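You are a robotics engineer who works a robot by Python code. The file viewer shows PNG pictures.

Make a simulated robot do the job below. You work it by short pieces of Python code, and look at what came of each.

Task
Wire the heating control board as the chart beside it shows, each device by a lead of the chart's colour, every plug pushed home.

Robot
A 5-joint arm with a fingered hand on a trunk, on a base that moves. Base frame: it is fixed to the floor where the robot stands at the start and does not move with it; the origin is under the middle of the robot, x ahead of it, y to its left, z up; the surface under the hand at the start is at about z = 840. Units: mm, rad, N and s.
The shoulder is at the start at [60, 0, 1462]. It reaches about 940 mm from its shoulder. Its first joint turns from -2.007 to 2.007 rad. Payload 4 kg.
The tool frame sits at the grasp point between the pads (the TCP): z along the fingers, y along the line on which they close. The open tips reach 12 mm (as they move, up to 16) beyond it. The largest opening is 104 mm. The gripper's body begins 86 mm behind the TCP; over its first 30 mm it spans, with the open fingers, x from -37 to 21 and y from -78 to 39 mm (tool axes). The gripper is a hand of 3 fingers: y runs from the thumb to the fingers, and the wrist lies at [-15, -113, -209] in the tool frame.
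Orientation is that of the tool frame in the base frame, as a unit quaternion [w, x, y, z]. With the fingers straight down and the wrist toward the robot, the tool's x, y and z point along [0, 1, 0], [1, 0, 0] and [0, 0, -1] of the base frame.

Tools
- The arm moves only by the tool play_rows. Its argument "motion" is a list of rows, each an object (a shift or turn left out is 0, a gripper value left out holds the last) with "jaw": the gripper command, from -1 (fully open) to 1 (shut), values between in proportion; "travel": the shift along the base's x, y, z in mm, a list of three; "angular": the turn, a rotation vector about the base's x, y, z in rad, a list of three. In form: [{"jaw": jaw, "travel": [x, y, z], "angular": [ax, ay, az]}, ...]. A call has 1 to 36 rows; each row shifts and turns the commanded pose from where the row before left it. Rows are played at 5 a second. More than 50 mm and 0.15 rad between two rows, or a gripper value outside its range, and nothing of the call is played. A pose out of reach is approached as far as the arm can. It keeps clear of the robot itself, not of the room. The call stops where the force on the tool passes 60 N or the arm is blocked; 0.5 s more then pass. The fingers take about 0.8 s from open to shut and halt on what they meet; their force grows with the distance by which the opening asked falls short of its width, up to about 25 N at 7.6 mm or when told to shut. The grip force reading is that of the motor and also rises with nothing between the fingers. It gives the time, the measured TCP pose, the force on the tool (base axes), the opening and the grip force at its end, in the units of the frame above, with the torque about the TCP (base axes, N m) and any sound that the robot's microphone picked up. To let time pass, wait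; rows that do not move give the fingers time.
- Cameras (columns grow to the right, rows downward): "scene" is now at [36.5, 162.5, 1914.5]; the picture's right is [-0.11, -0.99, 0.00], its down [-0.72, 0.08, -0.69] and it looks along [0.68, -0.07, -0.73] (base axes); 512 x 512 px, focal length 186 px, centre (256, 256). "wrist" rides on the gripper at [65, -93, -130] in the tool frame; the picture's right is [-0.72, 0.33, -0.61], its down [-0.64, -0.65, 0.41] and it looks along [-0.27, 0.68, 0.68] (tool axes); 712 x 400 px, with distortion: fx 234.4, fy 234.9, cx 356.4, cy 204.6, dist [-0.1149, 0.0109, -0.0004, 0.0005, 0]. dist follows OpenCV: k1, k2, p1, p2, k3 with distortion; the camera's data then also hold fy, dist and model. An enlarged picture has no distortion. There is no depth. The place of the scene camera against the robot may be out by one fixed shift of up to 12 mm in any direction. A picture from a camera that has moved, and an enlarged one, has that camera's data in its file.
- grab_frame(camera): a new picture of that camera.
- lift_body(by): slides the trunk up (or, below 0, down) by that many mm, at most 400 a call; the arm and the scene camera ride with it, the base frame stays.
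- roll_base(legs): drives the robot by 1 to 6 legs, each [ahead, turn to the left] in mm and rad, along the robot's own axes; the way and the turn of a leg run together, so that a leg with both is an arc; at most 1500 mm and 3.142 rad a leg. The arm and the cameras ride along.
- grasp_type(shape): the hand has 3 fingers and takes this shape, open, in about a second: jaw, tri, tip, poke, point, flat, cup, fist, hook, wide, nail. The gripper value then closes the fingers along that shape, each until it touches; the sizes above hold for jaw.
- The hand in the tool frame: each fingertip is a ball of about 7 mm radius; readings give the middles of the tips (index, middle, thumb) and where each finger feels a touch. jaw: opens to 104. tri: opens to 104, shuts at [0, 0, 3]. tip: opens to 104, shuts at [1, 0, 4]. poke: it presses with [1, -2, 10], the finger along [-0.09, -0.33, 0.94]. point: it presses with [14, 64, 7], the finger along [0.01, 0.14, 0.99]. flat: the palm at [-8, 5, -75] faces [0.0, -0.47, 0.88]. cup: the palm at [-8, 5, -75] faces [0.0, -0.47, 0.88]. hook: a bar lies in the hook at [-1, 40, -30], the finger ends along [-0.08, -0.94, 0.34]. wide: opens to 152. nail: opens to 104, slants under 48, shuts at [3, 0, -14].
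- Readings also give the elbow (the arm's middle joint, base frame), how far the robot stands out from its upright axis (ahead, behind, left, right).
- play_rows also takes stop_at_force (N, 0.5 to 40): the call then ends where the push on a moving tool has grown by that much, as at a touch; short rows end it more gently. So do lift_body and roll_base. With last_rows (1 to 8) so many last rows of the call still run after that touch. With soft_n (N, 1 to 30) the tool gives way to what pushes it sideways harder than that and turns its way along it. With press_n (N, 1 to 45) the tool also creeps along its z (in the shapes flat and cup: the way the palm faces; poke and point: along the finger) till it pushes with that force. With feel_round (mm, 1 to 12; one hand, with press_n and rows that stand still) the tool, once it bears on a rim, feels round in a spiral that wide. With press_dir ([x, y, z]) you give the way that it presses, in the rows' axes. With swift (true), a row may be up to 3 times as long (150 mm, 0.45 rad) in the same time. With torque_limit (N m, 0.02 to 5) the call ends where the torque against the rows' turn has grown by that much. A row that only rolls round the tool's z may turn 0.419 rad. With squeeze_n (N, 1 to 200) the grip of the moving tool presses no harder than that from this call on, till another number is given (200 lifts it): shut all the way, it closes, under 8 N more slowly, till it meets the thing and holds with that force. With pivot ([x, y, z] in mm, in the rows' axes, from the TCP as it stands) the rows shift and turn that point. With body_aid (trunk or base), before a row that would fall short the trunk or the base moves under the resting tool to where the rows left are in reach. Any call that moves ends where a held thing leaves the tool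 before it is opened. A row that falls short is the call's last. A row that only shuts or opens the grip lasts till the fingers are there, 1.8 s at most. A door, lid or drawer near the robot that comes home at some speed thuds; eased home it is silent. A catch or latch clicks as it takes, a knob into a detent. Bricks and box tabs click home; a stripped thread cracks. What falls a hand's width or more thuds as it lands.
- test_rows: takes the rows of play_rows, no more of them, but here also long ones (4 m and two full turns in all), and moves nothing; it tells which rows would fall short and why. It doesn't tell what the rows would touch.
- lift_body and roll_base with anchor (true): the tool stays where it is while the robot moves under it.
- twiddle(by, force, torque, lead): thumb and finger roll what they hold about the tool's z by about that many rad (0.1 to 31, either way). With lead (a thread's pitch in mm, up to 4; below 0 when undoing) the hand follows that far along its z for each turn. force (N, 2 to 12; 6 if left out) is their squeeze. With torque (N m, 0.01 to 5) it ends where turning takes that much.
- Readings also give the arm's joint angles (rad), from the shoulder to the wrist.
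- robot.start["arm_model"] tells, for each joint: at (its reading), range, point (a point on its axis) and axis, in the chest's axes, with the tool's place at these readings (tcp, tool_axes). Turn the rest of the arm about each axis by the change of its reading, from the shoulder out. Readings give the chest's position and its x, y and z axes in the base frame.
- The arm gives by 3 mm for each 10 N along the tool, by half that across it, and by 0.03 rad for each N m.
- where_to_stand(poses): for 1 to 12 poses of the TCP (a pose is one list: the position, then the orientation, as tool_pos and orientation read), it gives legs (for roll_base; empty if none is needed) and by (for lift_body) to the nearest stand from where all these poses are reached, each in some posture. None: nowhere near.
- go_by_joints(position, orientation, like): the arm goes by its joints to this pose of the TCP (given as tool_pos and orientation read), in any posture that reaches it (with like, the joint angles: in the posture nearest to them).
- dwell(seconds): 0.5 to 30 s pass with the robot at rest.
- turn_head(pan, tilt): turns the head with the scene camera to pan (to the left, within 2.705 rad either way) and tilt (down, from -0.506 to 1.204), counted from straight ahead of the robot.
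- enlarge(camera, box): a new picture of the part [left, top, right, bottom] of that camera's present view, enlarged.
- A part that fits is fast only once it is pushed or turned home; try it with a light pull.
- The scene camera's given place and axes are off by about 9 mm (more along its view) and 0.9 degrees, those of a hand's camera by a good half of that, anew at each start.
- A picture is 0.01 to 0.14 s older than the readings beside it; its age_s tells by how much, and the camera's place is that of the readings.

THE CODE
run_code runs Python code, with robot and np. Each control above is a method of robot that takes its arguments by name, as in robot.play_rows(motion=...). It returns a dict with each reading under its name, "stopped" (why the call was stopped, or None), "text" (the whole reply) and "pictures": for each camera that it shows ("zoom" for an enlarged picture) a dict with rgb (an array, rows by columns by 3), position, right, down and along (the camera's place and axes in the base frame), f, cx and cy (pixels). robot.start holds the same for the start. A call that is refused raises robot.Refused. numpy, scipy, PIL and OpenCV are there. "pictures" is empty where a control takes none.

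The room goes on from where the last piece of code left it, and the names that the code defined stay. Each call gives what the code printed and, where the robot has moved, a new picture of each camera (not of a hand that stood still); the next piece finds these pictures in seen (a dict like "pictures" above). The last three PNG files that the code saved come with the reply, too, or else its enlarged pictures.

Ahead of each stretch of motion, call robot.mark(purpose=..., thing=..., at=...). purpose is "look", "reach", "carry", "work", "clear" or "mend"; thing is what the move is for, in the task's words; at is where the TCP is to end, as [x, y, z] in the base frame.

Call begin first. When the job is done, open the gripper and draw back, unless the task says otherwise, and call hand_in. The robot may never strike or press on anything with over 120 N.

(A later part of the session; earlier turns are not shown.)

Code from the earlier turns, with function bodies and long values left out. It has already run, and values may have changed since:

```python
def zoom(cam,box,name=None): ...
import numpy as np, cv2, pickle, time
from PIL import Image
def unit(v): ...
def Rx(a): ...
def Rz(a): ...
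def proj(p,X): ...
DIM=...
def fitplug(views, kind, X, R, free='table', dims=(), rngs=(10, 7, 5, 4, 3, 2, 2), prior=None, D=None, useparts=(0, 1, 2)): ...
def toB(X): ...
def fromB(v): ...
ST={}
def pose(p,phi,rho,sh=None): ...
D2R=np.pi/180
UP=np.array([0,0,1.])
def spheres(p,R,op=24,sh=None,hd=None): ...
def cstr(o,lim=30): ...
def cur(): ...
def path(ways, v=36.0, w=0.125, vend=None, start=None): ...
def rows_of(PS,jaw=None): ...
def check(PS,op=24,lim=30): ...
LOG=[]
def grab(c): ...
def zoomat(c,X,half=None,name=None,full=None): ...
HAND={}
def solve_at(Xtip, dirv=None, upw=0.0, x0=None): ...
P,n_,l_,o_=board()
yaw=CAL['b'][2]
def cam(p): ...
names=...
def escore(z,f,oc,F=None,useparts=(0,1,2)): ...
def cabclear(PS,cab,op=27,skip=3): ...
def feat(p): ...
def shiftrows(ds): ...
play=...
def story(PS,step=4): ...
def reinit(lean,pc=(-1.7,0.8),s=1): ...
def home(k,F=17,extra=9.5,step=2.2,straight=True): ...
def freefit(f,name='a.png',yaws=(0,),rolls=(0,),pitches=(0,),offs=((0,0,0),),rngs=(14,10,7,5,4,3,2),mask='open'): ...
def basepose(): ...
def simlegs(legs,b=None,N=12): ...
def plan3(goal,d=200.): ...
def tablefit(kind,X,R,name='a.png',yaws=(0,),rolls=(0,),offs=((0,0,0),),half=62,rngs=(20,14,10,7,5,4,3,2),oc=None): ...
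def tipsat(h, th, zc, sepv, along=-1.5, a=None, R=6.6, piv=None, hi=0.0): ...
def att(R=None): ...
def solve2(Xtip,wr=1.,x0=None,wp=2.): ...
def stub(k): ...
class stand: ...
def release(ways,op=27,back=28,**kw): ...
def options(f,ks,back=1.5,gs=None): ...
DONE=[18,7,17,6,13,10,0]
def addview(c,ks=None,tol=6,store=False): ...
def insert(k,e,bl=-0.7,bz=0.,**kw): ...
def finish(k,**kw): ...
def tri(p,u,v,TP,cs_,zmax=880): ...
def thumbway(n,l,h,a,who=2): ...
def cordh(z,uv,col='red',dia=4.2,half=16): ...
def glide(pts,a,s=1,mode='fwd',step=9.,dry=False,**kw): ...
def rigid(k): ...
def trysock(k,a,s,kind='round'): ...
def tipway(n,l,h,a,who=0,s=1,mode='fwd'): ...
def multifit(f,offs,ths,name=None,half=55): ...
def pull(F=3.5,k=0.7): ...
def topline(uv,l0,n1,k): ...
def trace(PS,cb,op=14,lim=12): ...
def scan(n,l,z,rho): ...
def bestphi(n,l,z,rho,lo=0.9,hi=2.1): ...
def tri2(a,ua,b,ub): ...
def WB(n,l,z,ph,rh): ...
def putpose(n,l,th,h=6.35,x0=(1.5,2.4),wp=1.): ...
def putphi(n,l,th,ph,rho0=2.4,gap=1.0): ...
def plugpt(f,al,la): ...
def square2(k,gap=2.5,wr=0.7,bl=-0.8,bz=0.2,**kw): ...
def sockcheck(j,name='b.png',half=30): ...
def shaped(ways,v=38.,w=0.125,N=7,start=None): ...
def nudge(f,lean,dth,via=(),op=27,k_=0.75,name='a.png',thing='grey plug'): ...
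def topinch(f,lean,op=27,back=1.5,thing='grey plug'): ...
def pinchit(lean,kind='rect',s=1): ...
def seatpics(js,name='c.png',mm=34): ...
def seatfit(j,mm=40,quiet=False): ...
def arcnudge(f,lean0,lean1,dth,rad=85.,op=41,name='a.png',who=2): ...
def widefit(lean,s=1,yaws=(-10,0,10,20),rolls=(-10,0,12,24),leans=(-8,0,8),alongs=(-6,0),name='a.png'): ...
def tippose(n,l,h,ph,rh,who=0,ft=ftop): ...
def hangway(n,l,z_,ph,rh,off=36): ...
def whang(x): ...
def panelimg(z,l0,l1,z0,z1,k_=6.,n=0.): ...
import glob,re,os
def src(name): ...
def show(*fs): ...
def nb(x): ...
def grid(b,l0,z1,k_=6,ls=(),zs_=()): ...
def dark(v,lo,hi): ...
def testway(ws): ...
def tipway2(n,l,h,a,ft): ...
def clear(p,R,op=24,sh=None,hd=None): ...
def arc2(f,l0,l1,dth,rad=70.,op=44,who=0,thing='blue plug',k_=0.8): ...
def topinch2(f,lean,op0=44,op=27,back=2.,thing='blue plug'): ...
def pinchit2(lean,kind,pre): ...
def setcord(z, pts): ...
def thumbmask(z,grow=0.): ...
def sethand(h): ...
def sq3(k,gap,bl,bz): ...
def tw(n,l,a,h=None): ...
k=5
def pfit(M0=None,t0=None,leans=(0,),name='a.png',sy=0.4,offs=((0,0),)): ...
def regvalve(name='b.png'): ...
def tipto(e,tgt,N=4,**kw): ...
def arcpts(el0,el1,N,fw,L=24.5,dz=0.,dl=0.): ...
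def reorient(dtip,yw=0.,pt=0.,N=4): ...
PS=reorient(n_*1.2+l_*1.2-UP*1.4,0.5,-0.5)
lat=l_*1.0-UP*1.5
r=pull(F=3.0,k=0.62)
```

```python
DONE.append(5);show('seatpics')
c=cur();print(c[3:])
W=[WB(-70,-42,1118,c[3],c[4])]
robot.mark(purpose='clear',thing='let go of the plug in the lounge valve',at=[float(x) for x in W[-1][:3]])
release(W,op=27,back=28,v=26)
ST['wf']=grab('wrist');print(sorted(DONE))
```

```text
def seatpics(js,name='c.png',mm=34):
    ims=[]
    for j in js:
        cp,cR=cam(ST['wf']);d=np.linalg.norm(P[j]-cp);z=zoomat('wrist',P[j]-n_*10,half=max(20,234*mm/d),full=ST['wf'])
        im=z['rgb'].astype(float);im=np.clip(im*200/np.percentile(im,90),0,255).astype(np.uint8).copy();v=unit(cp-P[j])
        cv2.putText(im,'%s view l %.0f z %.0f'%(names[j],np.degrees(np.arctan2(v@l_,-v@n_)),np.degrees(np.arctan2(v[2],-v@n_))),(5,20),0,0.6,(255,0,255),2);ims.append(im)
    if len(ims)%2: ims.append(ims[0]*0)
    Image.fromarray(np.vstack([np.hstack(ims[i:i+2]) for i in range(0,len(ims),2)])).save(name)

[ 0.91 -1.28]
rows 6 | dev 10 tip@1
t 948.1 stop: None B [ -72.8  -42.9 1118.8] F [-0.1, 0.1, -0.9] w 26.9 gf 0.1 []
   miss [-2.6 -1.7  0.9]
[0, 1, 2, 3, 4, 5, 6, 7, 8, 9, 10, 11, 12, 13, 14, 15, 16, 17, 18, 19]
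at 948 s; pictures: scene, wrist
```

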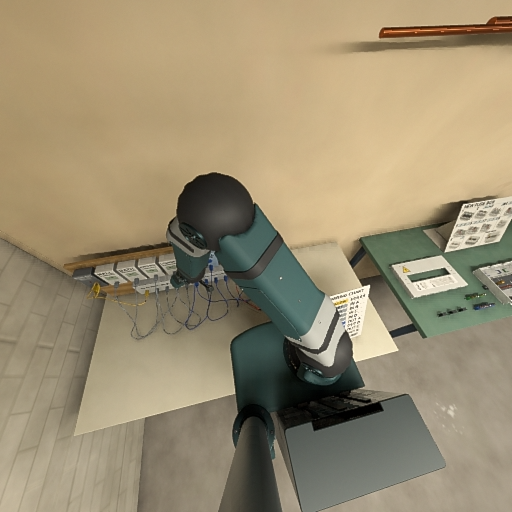

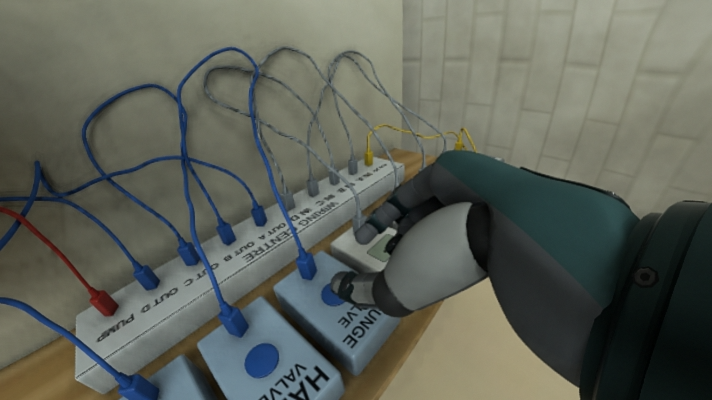

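```python
seatpics([5,6,7,14],'a.png');seatpics([15,16,17,18],'b.png');seatpics([19,13,12,10],'c.png')
for j in (5,6,7,14,15,16,17,18,19): seatfit(j)
```

```text
LOUNGE VALVE front face n,l,z [-0.15 -0.54 -0.75] yaw 2.0 pitch 1.5 roll 156.0 sc 0.88
HALL VALVE front face n,l,z [-0.83 -0.15 -0.15] yaw -1.6 pitch 2.0 roll 65.5 sc 0.87
KITCHEN VALVE front face n,l,z [-1.68  0.53  0.52] yaw 0.7 pitch 2.6 roll 32.4 sc 0.86
IN D front face n,l,z [ 0.69 -0.2  -0.3 ] yaw -2.2 pitch 3.9 roll 5.1 sc 0.53
OUT A front face n,l,z [ 0.11 -0.41 -0.06] yaw -0.7 pitch 2.1 roll 143.5 sc 0.84
OUT B front face n,l,z [-0.05 -0.28 -0.06] yaw -0.7 pitch 1.9 roll 167.6 sc 0.84
OUT C front face n,l,z [-0.16 -0.18 -0.38] yaw -1.2 pitch 2.5 roll 36.9 sc 0.84
OUT D front face n,l,z [-0.98 -0.08  0.8 ] yaw 2.4 pitch 3.7 roll 36.3 sc 0.84
PUMP front face n,l,z [-0.65  0.11  0.42] yaw 1.2 pitch -0.0 roll 133.7 sc 0.86
at 948 s; pictures: a.png, b.png, c.png
```

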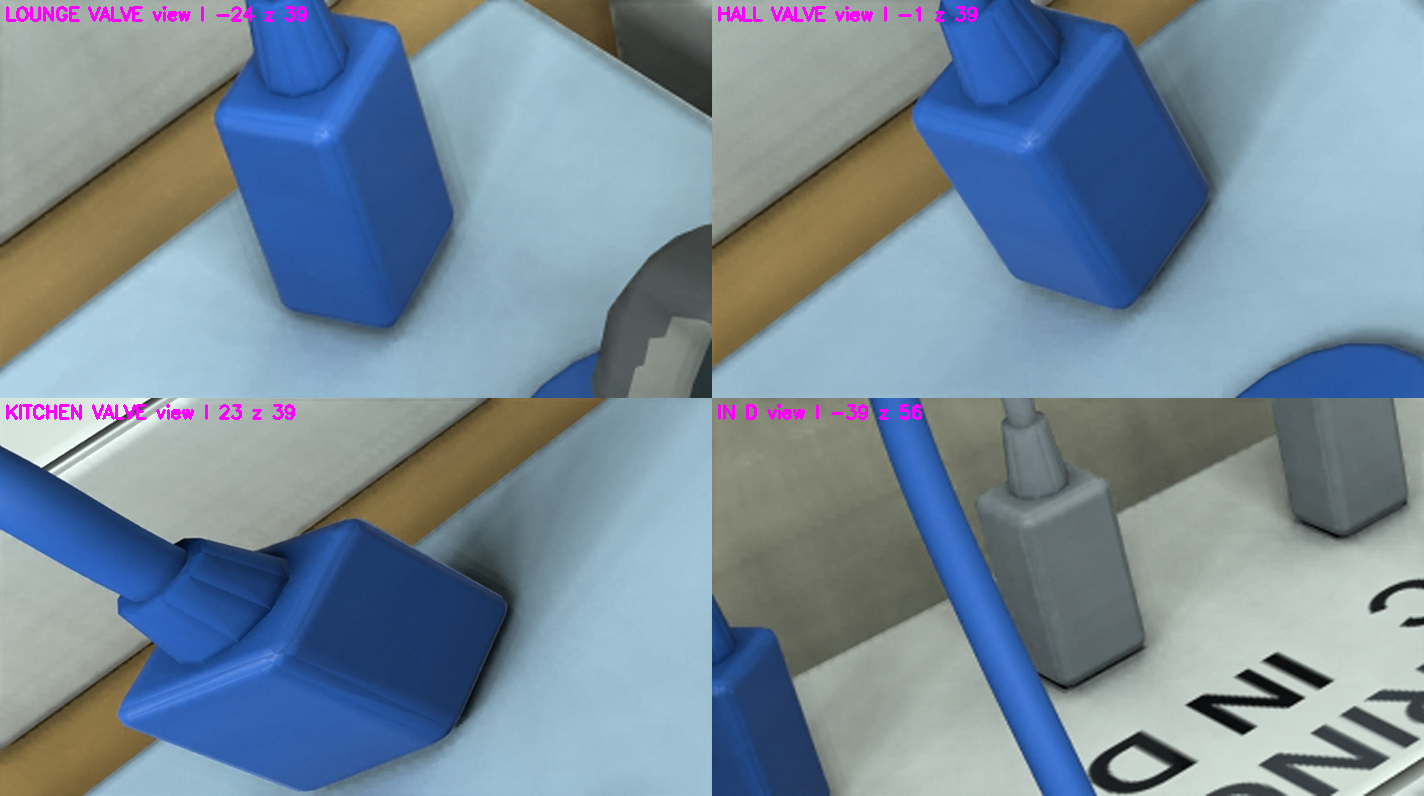

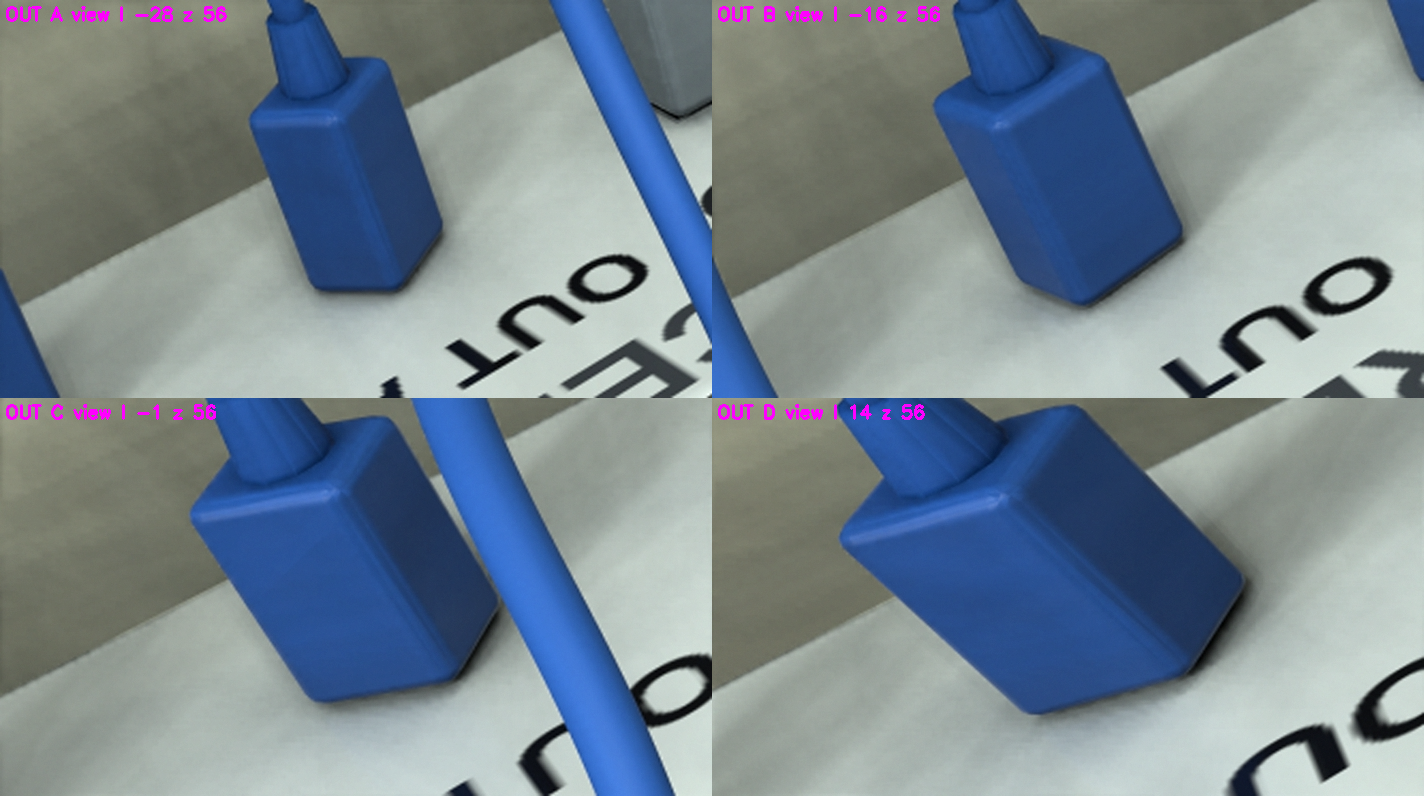

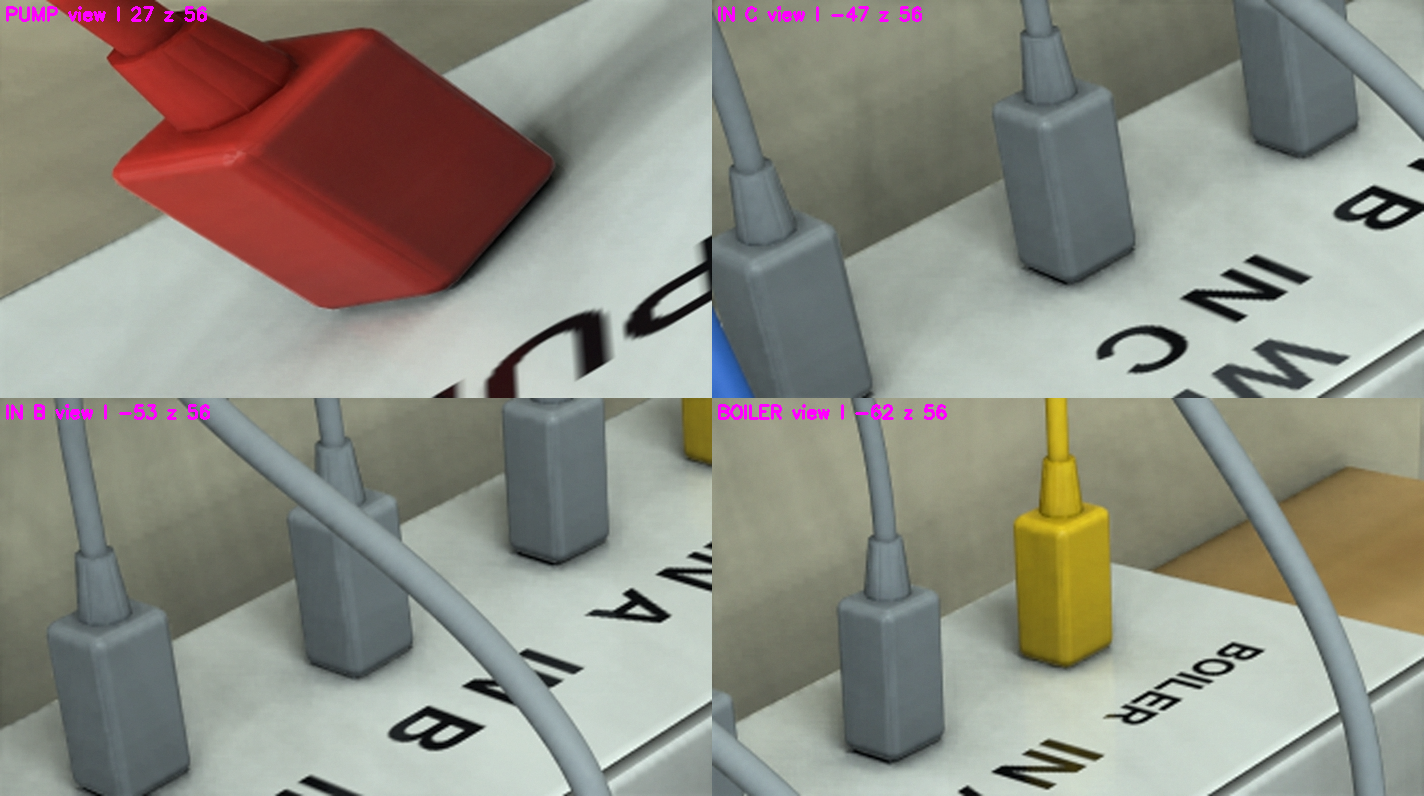

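```python
full=grab('scene');cp=cam(full)[0]
def occl(x):
    R=pose(x[:3],x[3],x[4]);C,rr,nm,q,m=spheres(x[:3],R,27);best_=1e9
    for Pj in list(P)+[p_-n_*60 for p_ in P]:
        d=unit(Pj-cp);v=C-cp;dist=np.linalg.norm(v-np.outer(v@d,d),axis=1)-rr;best_=min(best_,dist.min())
    return round(best_),round(m,2),cstr(clear(x[:3],R,27),40)
for nl in ((-260,120,1080),(-300,120,1050),(-300,160,1050),(-330,150,1030),(-330,200,1050),(-360,180,1050)):
    print(nl,occl(WB(*nl,0.85,-1.1)))
```

```text
(-260, 120, 1080) (-57, np.float64(0.52), '')
(-300, 120, 1050) (-49, np.float64(0.5), '')
(-300, 160, 1050) (-40, np.float64(0.61), '')
(-330, 150, 1030) (-24, np.float64(0.56), 'post 39 upper')
(-330, 200, 1050) (-19, np.float64(0.55), 'post 37 upper')
(-360, 180, 1050) (-10, np.float64(0.5), 'post 30 upper')
at 948 s; pictures: none, as the robot has not moved
```

```python
for nl in ((-300,160,960),(-320,160,950),(-320,200,960),(-340,160,960),(-340,130,940),(-330,220,980)):
    for ph in (0.65,0.8): print(nl,ph,occl(WB(*nl,ph,-1.0)))
```

```text
(-300, 160, 960) 0.65 (-12, np.float64(0.62), '')
(-300, 160, 960) 0.8 (-17, np.float64(0.62), '')
(-320, 160, 950) 0.65 (2, np.float64(0.58), 'post 39 upper')
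(-320, 160, 950) 0.8 (-4, np.float64(0.58), 'post 40 upper')
(-320, 200, 960) 0.65 (6, np.float64(0.57), 'post 38 upper')
(-320, 200, 960) 0.8 (1, np.float64(0.57), 'post 39 upper')
(-340, 160, 960) 0.65 (9, np.float64(0.55), 'post 37 upper')
(-340, 160, 960) 0.8 (3, np.float64(0.55), 'post 37 upper')
(-340, 130, 940) 0.65 (11, np.float64(0.56), 'post 37 upper')
(-340, 130, 940) 0.8 (5, np.float64(0.56), 'post 38 upper')
(-330, 220, 980) 0.65 (8, np.float64(0.55), 'post 37 upper')
(-330, 220, 980) 0.8 (4, np.float64(0.55), 'post 37 upper')
at 948 s; pictures: none, as the robot has not moved
```

```python
W=[WB(-150,10,1112,0.85,-1.2),WB(-255,110,1050,0.76,-1.08),WB(-328,180,965,0.66,-1.0)]
PS=path(W,v=38,vend=8);b_=check(PS,27,40);t=robot.test_rows(motion=rows_of(PS))['text'];print(t[:40])
nb3=fromB(np.array([[-38,-42,1046],[-80,-40,1030],[-115,-33,990],[-150,-25,930],[-190,-15,870],[-225,-10,843]],float))
cl={nm:cabclear(PS,globals()[nm],27,0) for nm in ('cab','lc2','kc2','nb3')};print(cl)
if 'every row' in t and min(v[0] for v in cl.values())>15 and b_['trunk'][0]>5:
    robot.mark(purpose='clear',thing='draw the hand back from the board',at=[float(x) for x in W[-1][:3]])
    play(rows_of(PS));ST['wf']=grab('wrist')
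    zl_=zoom('scene',[62.,222.,172.,332.]);zr_=zoom('scene',[165.,215.,275.,325.])
    Image.fromarray(np.hstack([cv2.resize(v['rgb'],None,fx=1.6,fy=1.6,interpolation=cv2.INTER_CUBIC) for v in (zl_,zr_)])).save('a.png')
```

```text
rows 13 | joint 34 [-1.02  0.64  2.22 -0.46 -1.18]@4; post 38 upper@13
every row is in reach
fingertips at the 
{'cab': (np.float64(95.8), 'tip', 0), 'lc2': (np.float64(86.8), 'tip', 2), 'kc2': (np.float64(131.7), 'tip', 5), 'nb3': (np.float64(66.0), 'tip', 0)}
t 951.1 stop: None B [-328.7  180.9  965.5] F [0.4, 0.2, 0.0] w 26.9 gf 0.1 []
at 951 s; pictures: scene, wrist, a.png
```

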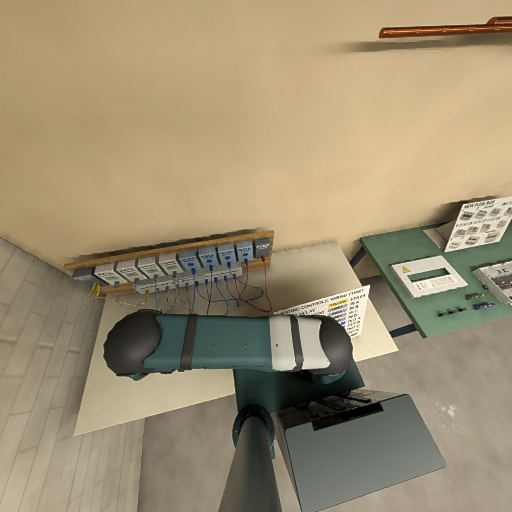

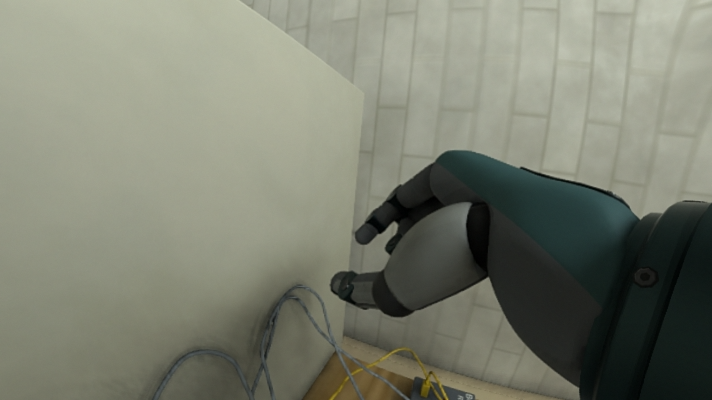

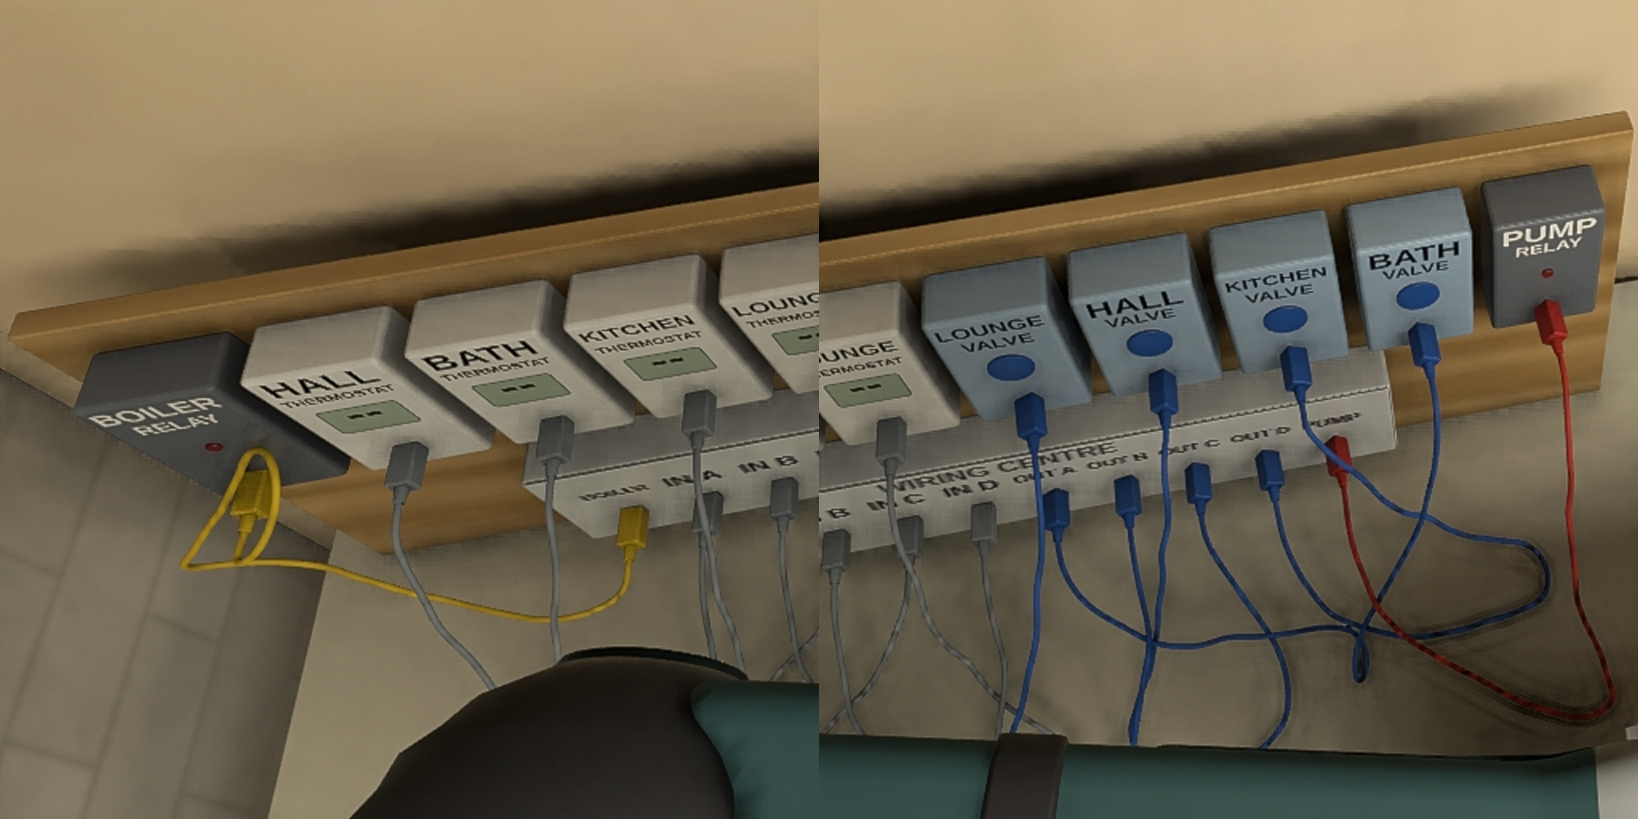

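```python
ims=[cv2.resize(globals()[n]['rgb'],(512,512)) for n in ('zc','zc2','zh')]
Image.fromarray(np.hstack(ims)).save('a.png')
tiles=[]
for j in range(10):
    zz1=zoomat('scene',P[j]-n_*12,half=11);im=cv2.resize(zz1['rgb'],(300,300),interpolation=cv2.INTER_AREA).astype(float);im=np.clip(im*210/np.percentile(im,97),0,255).astype(np.uint8).copy();cv2.putText(im,names[j],(4,16),0,0.5,(255,0,255),1);tiles.append(im)
Image.fromarray(np.vstack([np.hstack(tiles[:5]),np.hstack(tiles[5:])])).save('b.png')
cpos=cam(grab('scene'))[0]
for j in range(20):
    kind='rect' if j%10<5 else 'round';D_=DIM[kind];z=zoomat('scene',P[j]-n_*16,half=None);F=feat(z);out=[]
    def prior(X,Q):
        m=X+Q[:,0]*(D_['L']/2+4)-P[j];return np.r_[m@l_/0.6,m[2]/0.15,Q[:,0]@l_/0.03,(Q[2,0]-0.03)/0.02]
    for g_ in (0,2.5):
      for ro in ((0,) if kind=='rect' else (0,30,60,90,120,150)):
        h=fitplug([(z,None)],kind,P[j]-n_*(D_['L']/2+g_),Rz(yaw)@Rx(ro*D2R),free='all',rngs=(8,6,4,3),prior=prior,useparts=(0,2));h['sc']=escore(z,h,None,F,(0,2));out.append(h)
    h=max(out,key=lambda h:h['sc']);m=h['X']+h['R'][:,0]*D_['L']/2-P[j];print(names[j],'gap %.1f sc %.2f'%(-(m@n_),h['sc']),end=' | ')
```

```text
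BOILER RELAY gap -0.7 sc 0.83 | HALL THERMOSTAT gap -0.8 sc 0.87 | BATH THERMOSTAT gap -0.5 sc 0.61 | KITCHEN THERMOSTAT gap -0.5 sc 0.57 | LOUNGE THERMOSTAT gap -0.7 sc 0.59 | LOUNGE VALVE gap -0.9 sc 0.97 | HALL VALVE gap 0.6 sc 0.89 | KITCHEN VALVE gap 1.5 sc 0.88 | BATH VALVE gap -1.0 sc 0.94 | PUMP RELAY gap 1.9 sc 0.89 | BOILER gap 0.5 sc 0.88 | IN A gap -0.5 sc 0.59 | IN B gap -1.0 sc 0.65 | IN C gap -0.8 sc 0.60 | IN D gap -0.5 sc 0.61 | OUT A gap 1.4 sc 0.92 | OUT B gap 0.7 sc 0.94 | OUT C gap 0.1 sc 0.94 | OUT D gap 1.3 sc 0.94 | PUMP gap 1.1 sc 0.95 |
at 951 s; pictures: a.png, b.png
```

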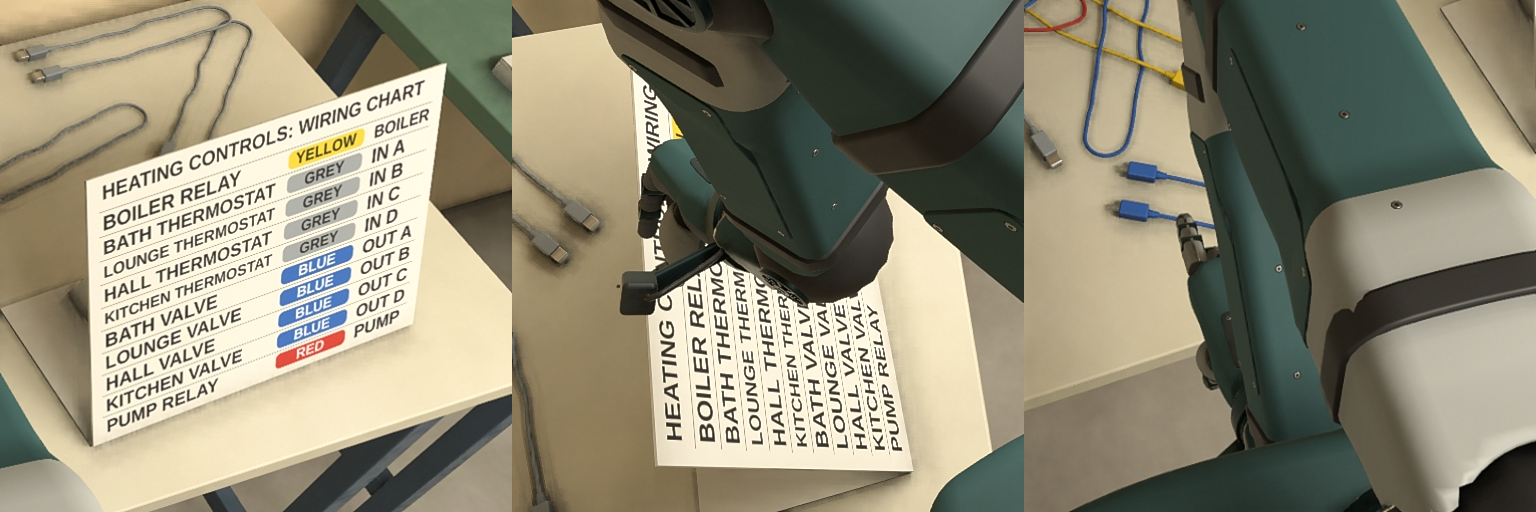

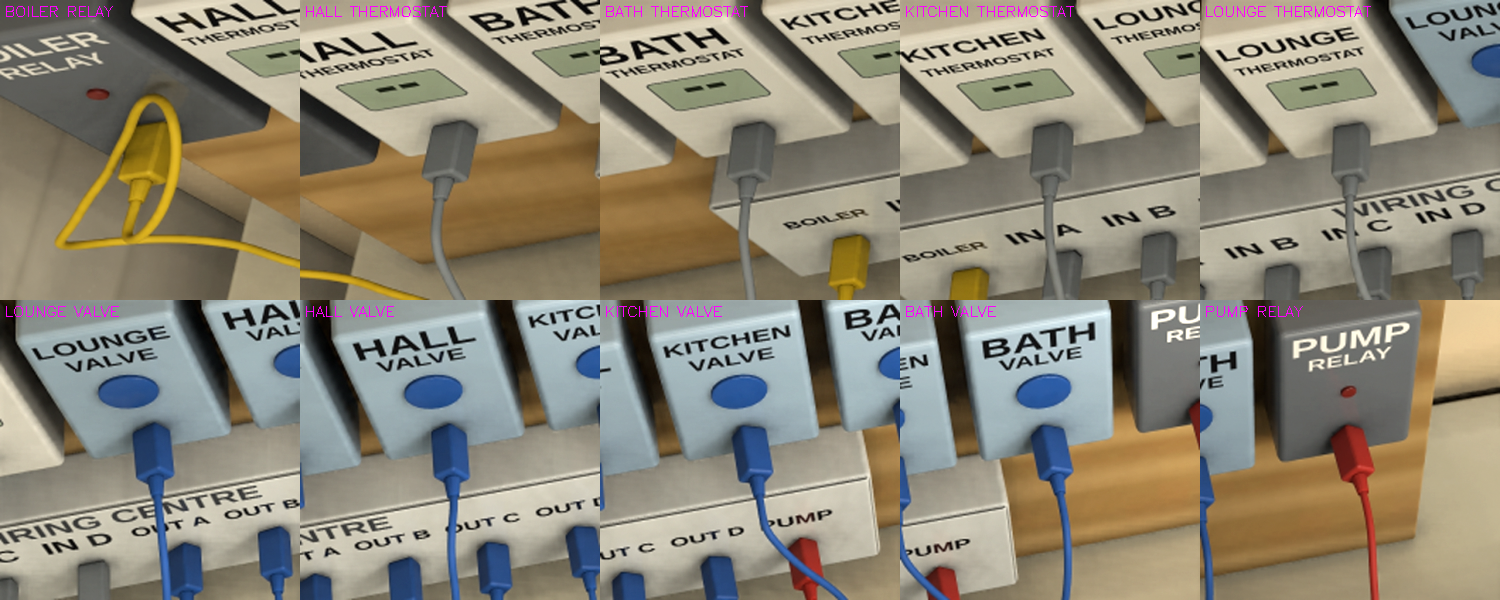

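```python
tiles=[];res_=[]
for j,rolls in ((5,(156,)),(6,(65.5,155.5)),(7,(32.4,122.4)),(8,tuple(range(0,180,20))),(9,tuple(range(0,180,20)))):
    z=zoomat('scene',P[j]+UP*15,half=42);F=feat(z);D_=DIM['round'];out=[]
    b=panelimg(z,toB(P[j])[1]+30,toB(P[j])[1]-30,1060,1110,k_=8.).astype(float)
    m=(b[...,2]-b[...,0]>45) if j<9 else (b[...,0]-b[...,1]>30)
    ys,xs=np.nonzero(m[10:330]);ctr=(30-xs.mean()/8,1110-(ys.mean()+10)/8)
    def prior(X,Q):
        m=X+Q[:,0]*(D_['L']/2+4)-P[j];return np.r_[m@l_/0.6,m[2]/0.05,Q[:,0]@l_/0.08,(Q[2,0]-0.03)/0.08]
    for g_ in (0,2):
      for ro in rolls:
        h=fitplug([(z,None)],'round',P[j]-n_*(D_['L']/2+g_),Rz(yaw)@Rx(ro*D2R),free='all',rngs=(6,4,3,2),prior=prior,useparts=(0,2));h['sc']=escore(z,h,None,F,(0,2));out.append(h)
    out.sort(key=lambda h:h['med']);h=out[0]
    print(names[j],'knob l %.2f z %.2f'%ctr,[(round(-((o['X']+o['R'][:,0]*D_['L']/2-P[j])@n_),1),round(np.degrees(np.arcsin(o['R'][2,0])),1),round(np.degrees(np.arctan2(o['R'][2,1],o['R'][2,2]))),round(o['med'],2)) for o in out[:3]])
    u=proj(z,P[j]-n_*14);x0,y0=int(u[0])-28,int(u[1])-36;im=cv2.resize(z['rgb'][y0:y0+72,x0:x0+56],None,fx=5.5,fy=5.5,interpolation=cv2.INTER_CUBIC).astype(float)
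    tiles.append(np.clip(im*220/np.percentile(im,97),0,255).astype(np.uint8))
Image.fromarray(np.hstack(tiles)).save('a.png')
for i,t in enumerate(LOG):
    if 'snap' in t:
        g=lambda s,key:(re.search(key+r': (.*)',s) or [0,'-'])[1]
        print(i,g(t,'time_s'),g(t,'tool_pos'),g(t,'contact_force'),'| next',g(LOG[i+1],'tool_pos'),g(LOG[i+1],'mean force'))
```

```text
LOUNGE VALVE knob l -0.31 z 1083.19 [(np.float64(-0.8), np.float64(12.6), 137, 0.17), (np.float64(0.8), np.float64(1.4), 168, 0.18)]
HALL VALVE knob l -0.26 z 1083.05 [(np.float64(1.6), np.float64(-4.9), 72, 0.1), (np.float64(2.0), np.float64(-6.9), 173, 0.11), (np.float64(0.5), np.float64(2.6), 72, 0.14)]
KITCHEN VALVE knob l -0.36 z 1083.06 [(np.float64(1.7), np.float64(-4.9), 24, 0.13), (np.float64(0.8), np.float64(-2.0), 125, 0.14), (np.float64(1.1), np.float64(-1.0), 24, 0.17)]
BATH VALVE knob l -0.57 z 1083.07 [(np.float64(-0.9), np.float64(10.4), 51, 0.13), (np.float64(1.6), np.float64(-7.0), 151, 0.13), (np.float64(1.6), np.float64(-7.2), 151, 0.13)]
PUMP RELAY knob l -0.41 z 1082.88 [(np.float64(1.7), np.float64(-7.1), 15, 0.13), (np.float64(1.8), np.float64(-7.4), 15, 0.13), (np.float64(0.6), np.float64(-0.9), 15, 0.13)]
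7 20.5 [889.2, -137.6, 918.8] [-8.0, -2.9, -0.4] | next [889.9, -137.0, 919.0] [-2.28, -0.15, -0.94]
15 36.1 [897.0, -172.9, 1048.4] [-10.1, -1.8, 0.3] | next [894.9, -173.3, 1048.7] [0.7, 1.08, -0.24]
59 171.2 [886.7, -88.5, 919.0] [-11.8, -2.5, 1.5] | next [883.7, -88.5, 920.0] [3.06, -0.28, -0.49]
70 216.8 [888.7, -87.9, 1048.8] [-11.1, -1.3, -0.3] | next [886.5, -87.2, 1048.1] [1.88, 0.66, -1.45]
91 253.2 [860.4, 114.7, 921.0] [-15.7, 0.8, 0.0] | next [857.6, 114.3, 920.3] [4.61, 1.18, -1.69]
103 283.9 [848.1, 262.0, 921.4] [-16.9, 3.9, -3.1] | next [846.1, 260.8, 920.2] [1.65, 4.05, -2.34]
129 348.1 [834.8, 411.5, 1043.6] [-11.2, -2.1, 0.7] | next [832.6, 411.0, 1042.5] [2.54, 1.69, 0.51]
141 371.1 [878.4, 20.7, 921.3] [-12.5, 0.5, -2.5] | next [875.0, 20.2, 920.5] [1.8, -1.82, -3.09]
150 395.7 [905.9, -255.0, 1048.6] [-13.2, -3.0, -0.6] | next [903.5, -255.3, 1048.5] [-0.31, -0.62, -0.22]
182 460.6 [842.4, 332.4, 1050.4] [-15.2, -0.2, -2.1] | next [841.0, 330.8, 1049.8] [2.04, 1.72, -1.84]
194 488.2 [919.8, -331.7, 1051.4] [-14.3, -0.8, -3.9] | next [916.6, -332.1, 1051.7] [2.6, 0.57, -4.29]
202 509.1 [900.3, -186.9, 919.2] [-11.2, -3.7, -1.6] | next [898.0, -188.7, 920.1] [1.87, -0.94, -1.92]
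232 610.2 [856.5, 215.8, 921.3] [-18.1, 1.3, 0.2] | next [854.1, 215.0, 920.4] [6.26, 2.07, -2.36]
245 634.0 [852.7, 249.4, 1050.8] [-13.9, 0.0, 0.7] | next [849.9, 247.8, 1051.1] [1.74, 1.55, -0.57]
267 712.0 [862.4, 162.7, 919.9] [-10.8, 3.2, -0.1] | next [860.7, 162.5, 920.5] [3.67, 2.93, -0.91]
286 745.1 [871.3, 81.5, 1049.7] [-16.3, 0.4, 1.2] | next [869.7, 81.4, 1049.7] [2.65, 1.91, -1.53]
315 843.7 [873.6, 63.4, 920.2] [-15.2, 0.2, -1.0] | next [871.8, 64.0, 918.6] [6.55, 0.51, -1.94]
327 866.9 [859.0, 165.9, 1050.4] [-13.2, 1.1, -1.2] | next [857.5, 163.7, 1050.7] [5.21, 1.84, -3.24]
342 893.7 [881.2, -35.1, 920.0] [-13.4, -0.6, 1.6] | next [879.0, -35.3, 919.5] [6.06, 0.48, -1.75]
361 943.9 [880.3, 0.4, 1051.6] [-8.1, 3.3, -2.6] | next [878.2, -0.3, 1051.9] [3.61, 2.23, -3.47]
at 951 s; pictures: a.png
```

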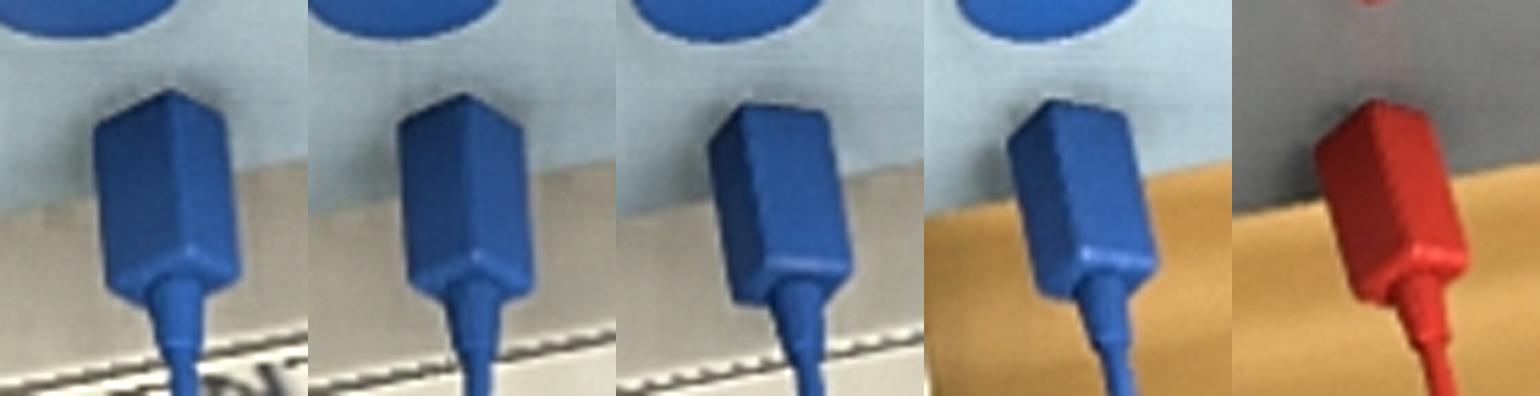

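```python
g=lambda s,key:(re.search(key+r': (.*)',s) or [0,'-'])[1]
for i in (7,15,150):
    print(i,[(g(LOG[j],'time_s'),g(LOG[j],'contact_force'),g(LOG[j],'mean force'),g(LOG[j],'grip_width')) for j in range(i+1,i+4)])
print([ (g(t,'time_s'),g(t,'heard')) for t in LOG if 'heard' in t and 'snap' not in g(t,'heard')])
print('largest force read',max(np.linalg.norm(eval(g(t,'contact_force'))) for t in LOG if g(t,'contact_force')!='-'))
```

```text
7 [('21.6', '[-2.2, -0.4, -0.6]', '[-2.28, -0.15, -0.94]', '8.9'), ('22.9', '[2.9, 1.3, 0.8]', '[2.24, 0.41, -1.71]', '9.4'), ('26.1', '[-0.4, 0.4, 0.2]', '-', '26.7')]
15 [('37.1', '[0.5, 1.8, -0.2]', '[0.7, 1.08, -0.24]', '6.3'), ('37.8', '[4.9, 3.0, -0.4]', '[3.96, 2.84, 0.01]', '6.3'), ('45.4', '[0.2, -0.1, -0.3]', '-', '34.2')]
150 [('397.1', '[0.2, -0.4, -0.4]', '[-0.31, -0.62, -0.22]', '9.6'), ('398.2', '[4.4, 0.6, -0.2]', '[4.85, 1.07, -0.7]', '9.5'), ('404.6', '[0.0, -0.4, -0.2]', '-', '23.3')]
[]
largest force read 18.147727130414985
at 951 s; pictures: none, as the robot has not moved
```

Request:
hand_in()

```text
Handed in.
```

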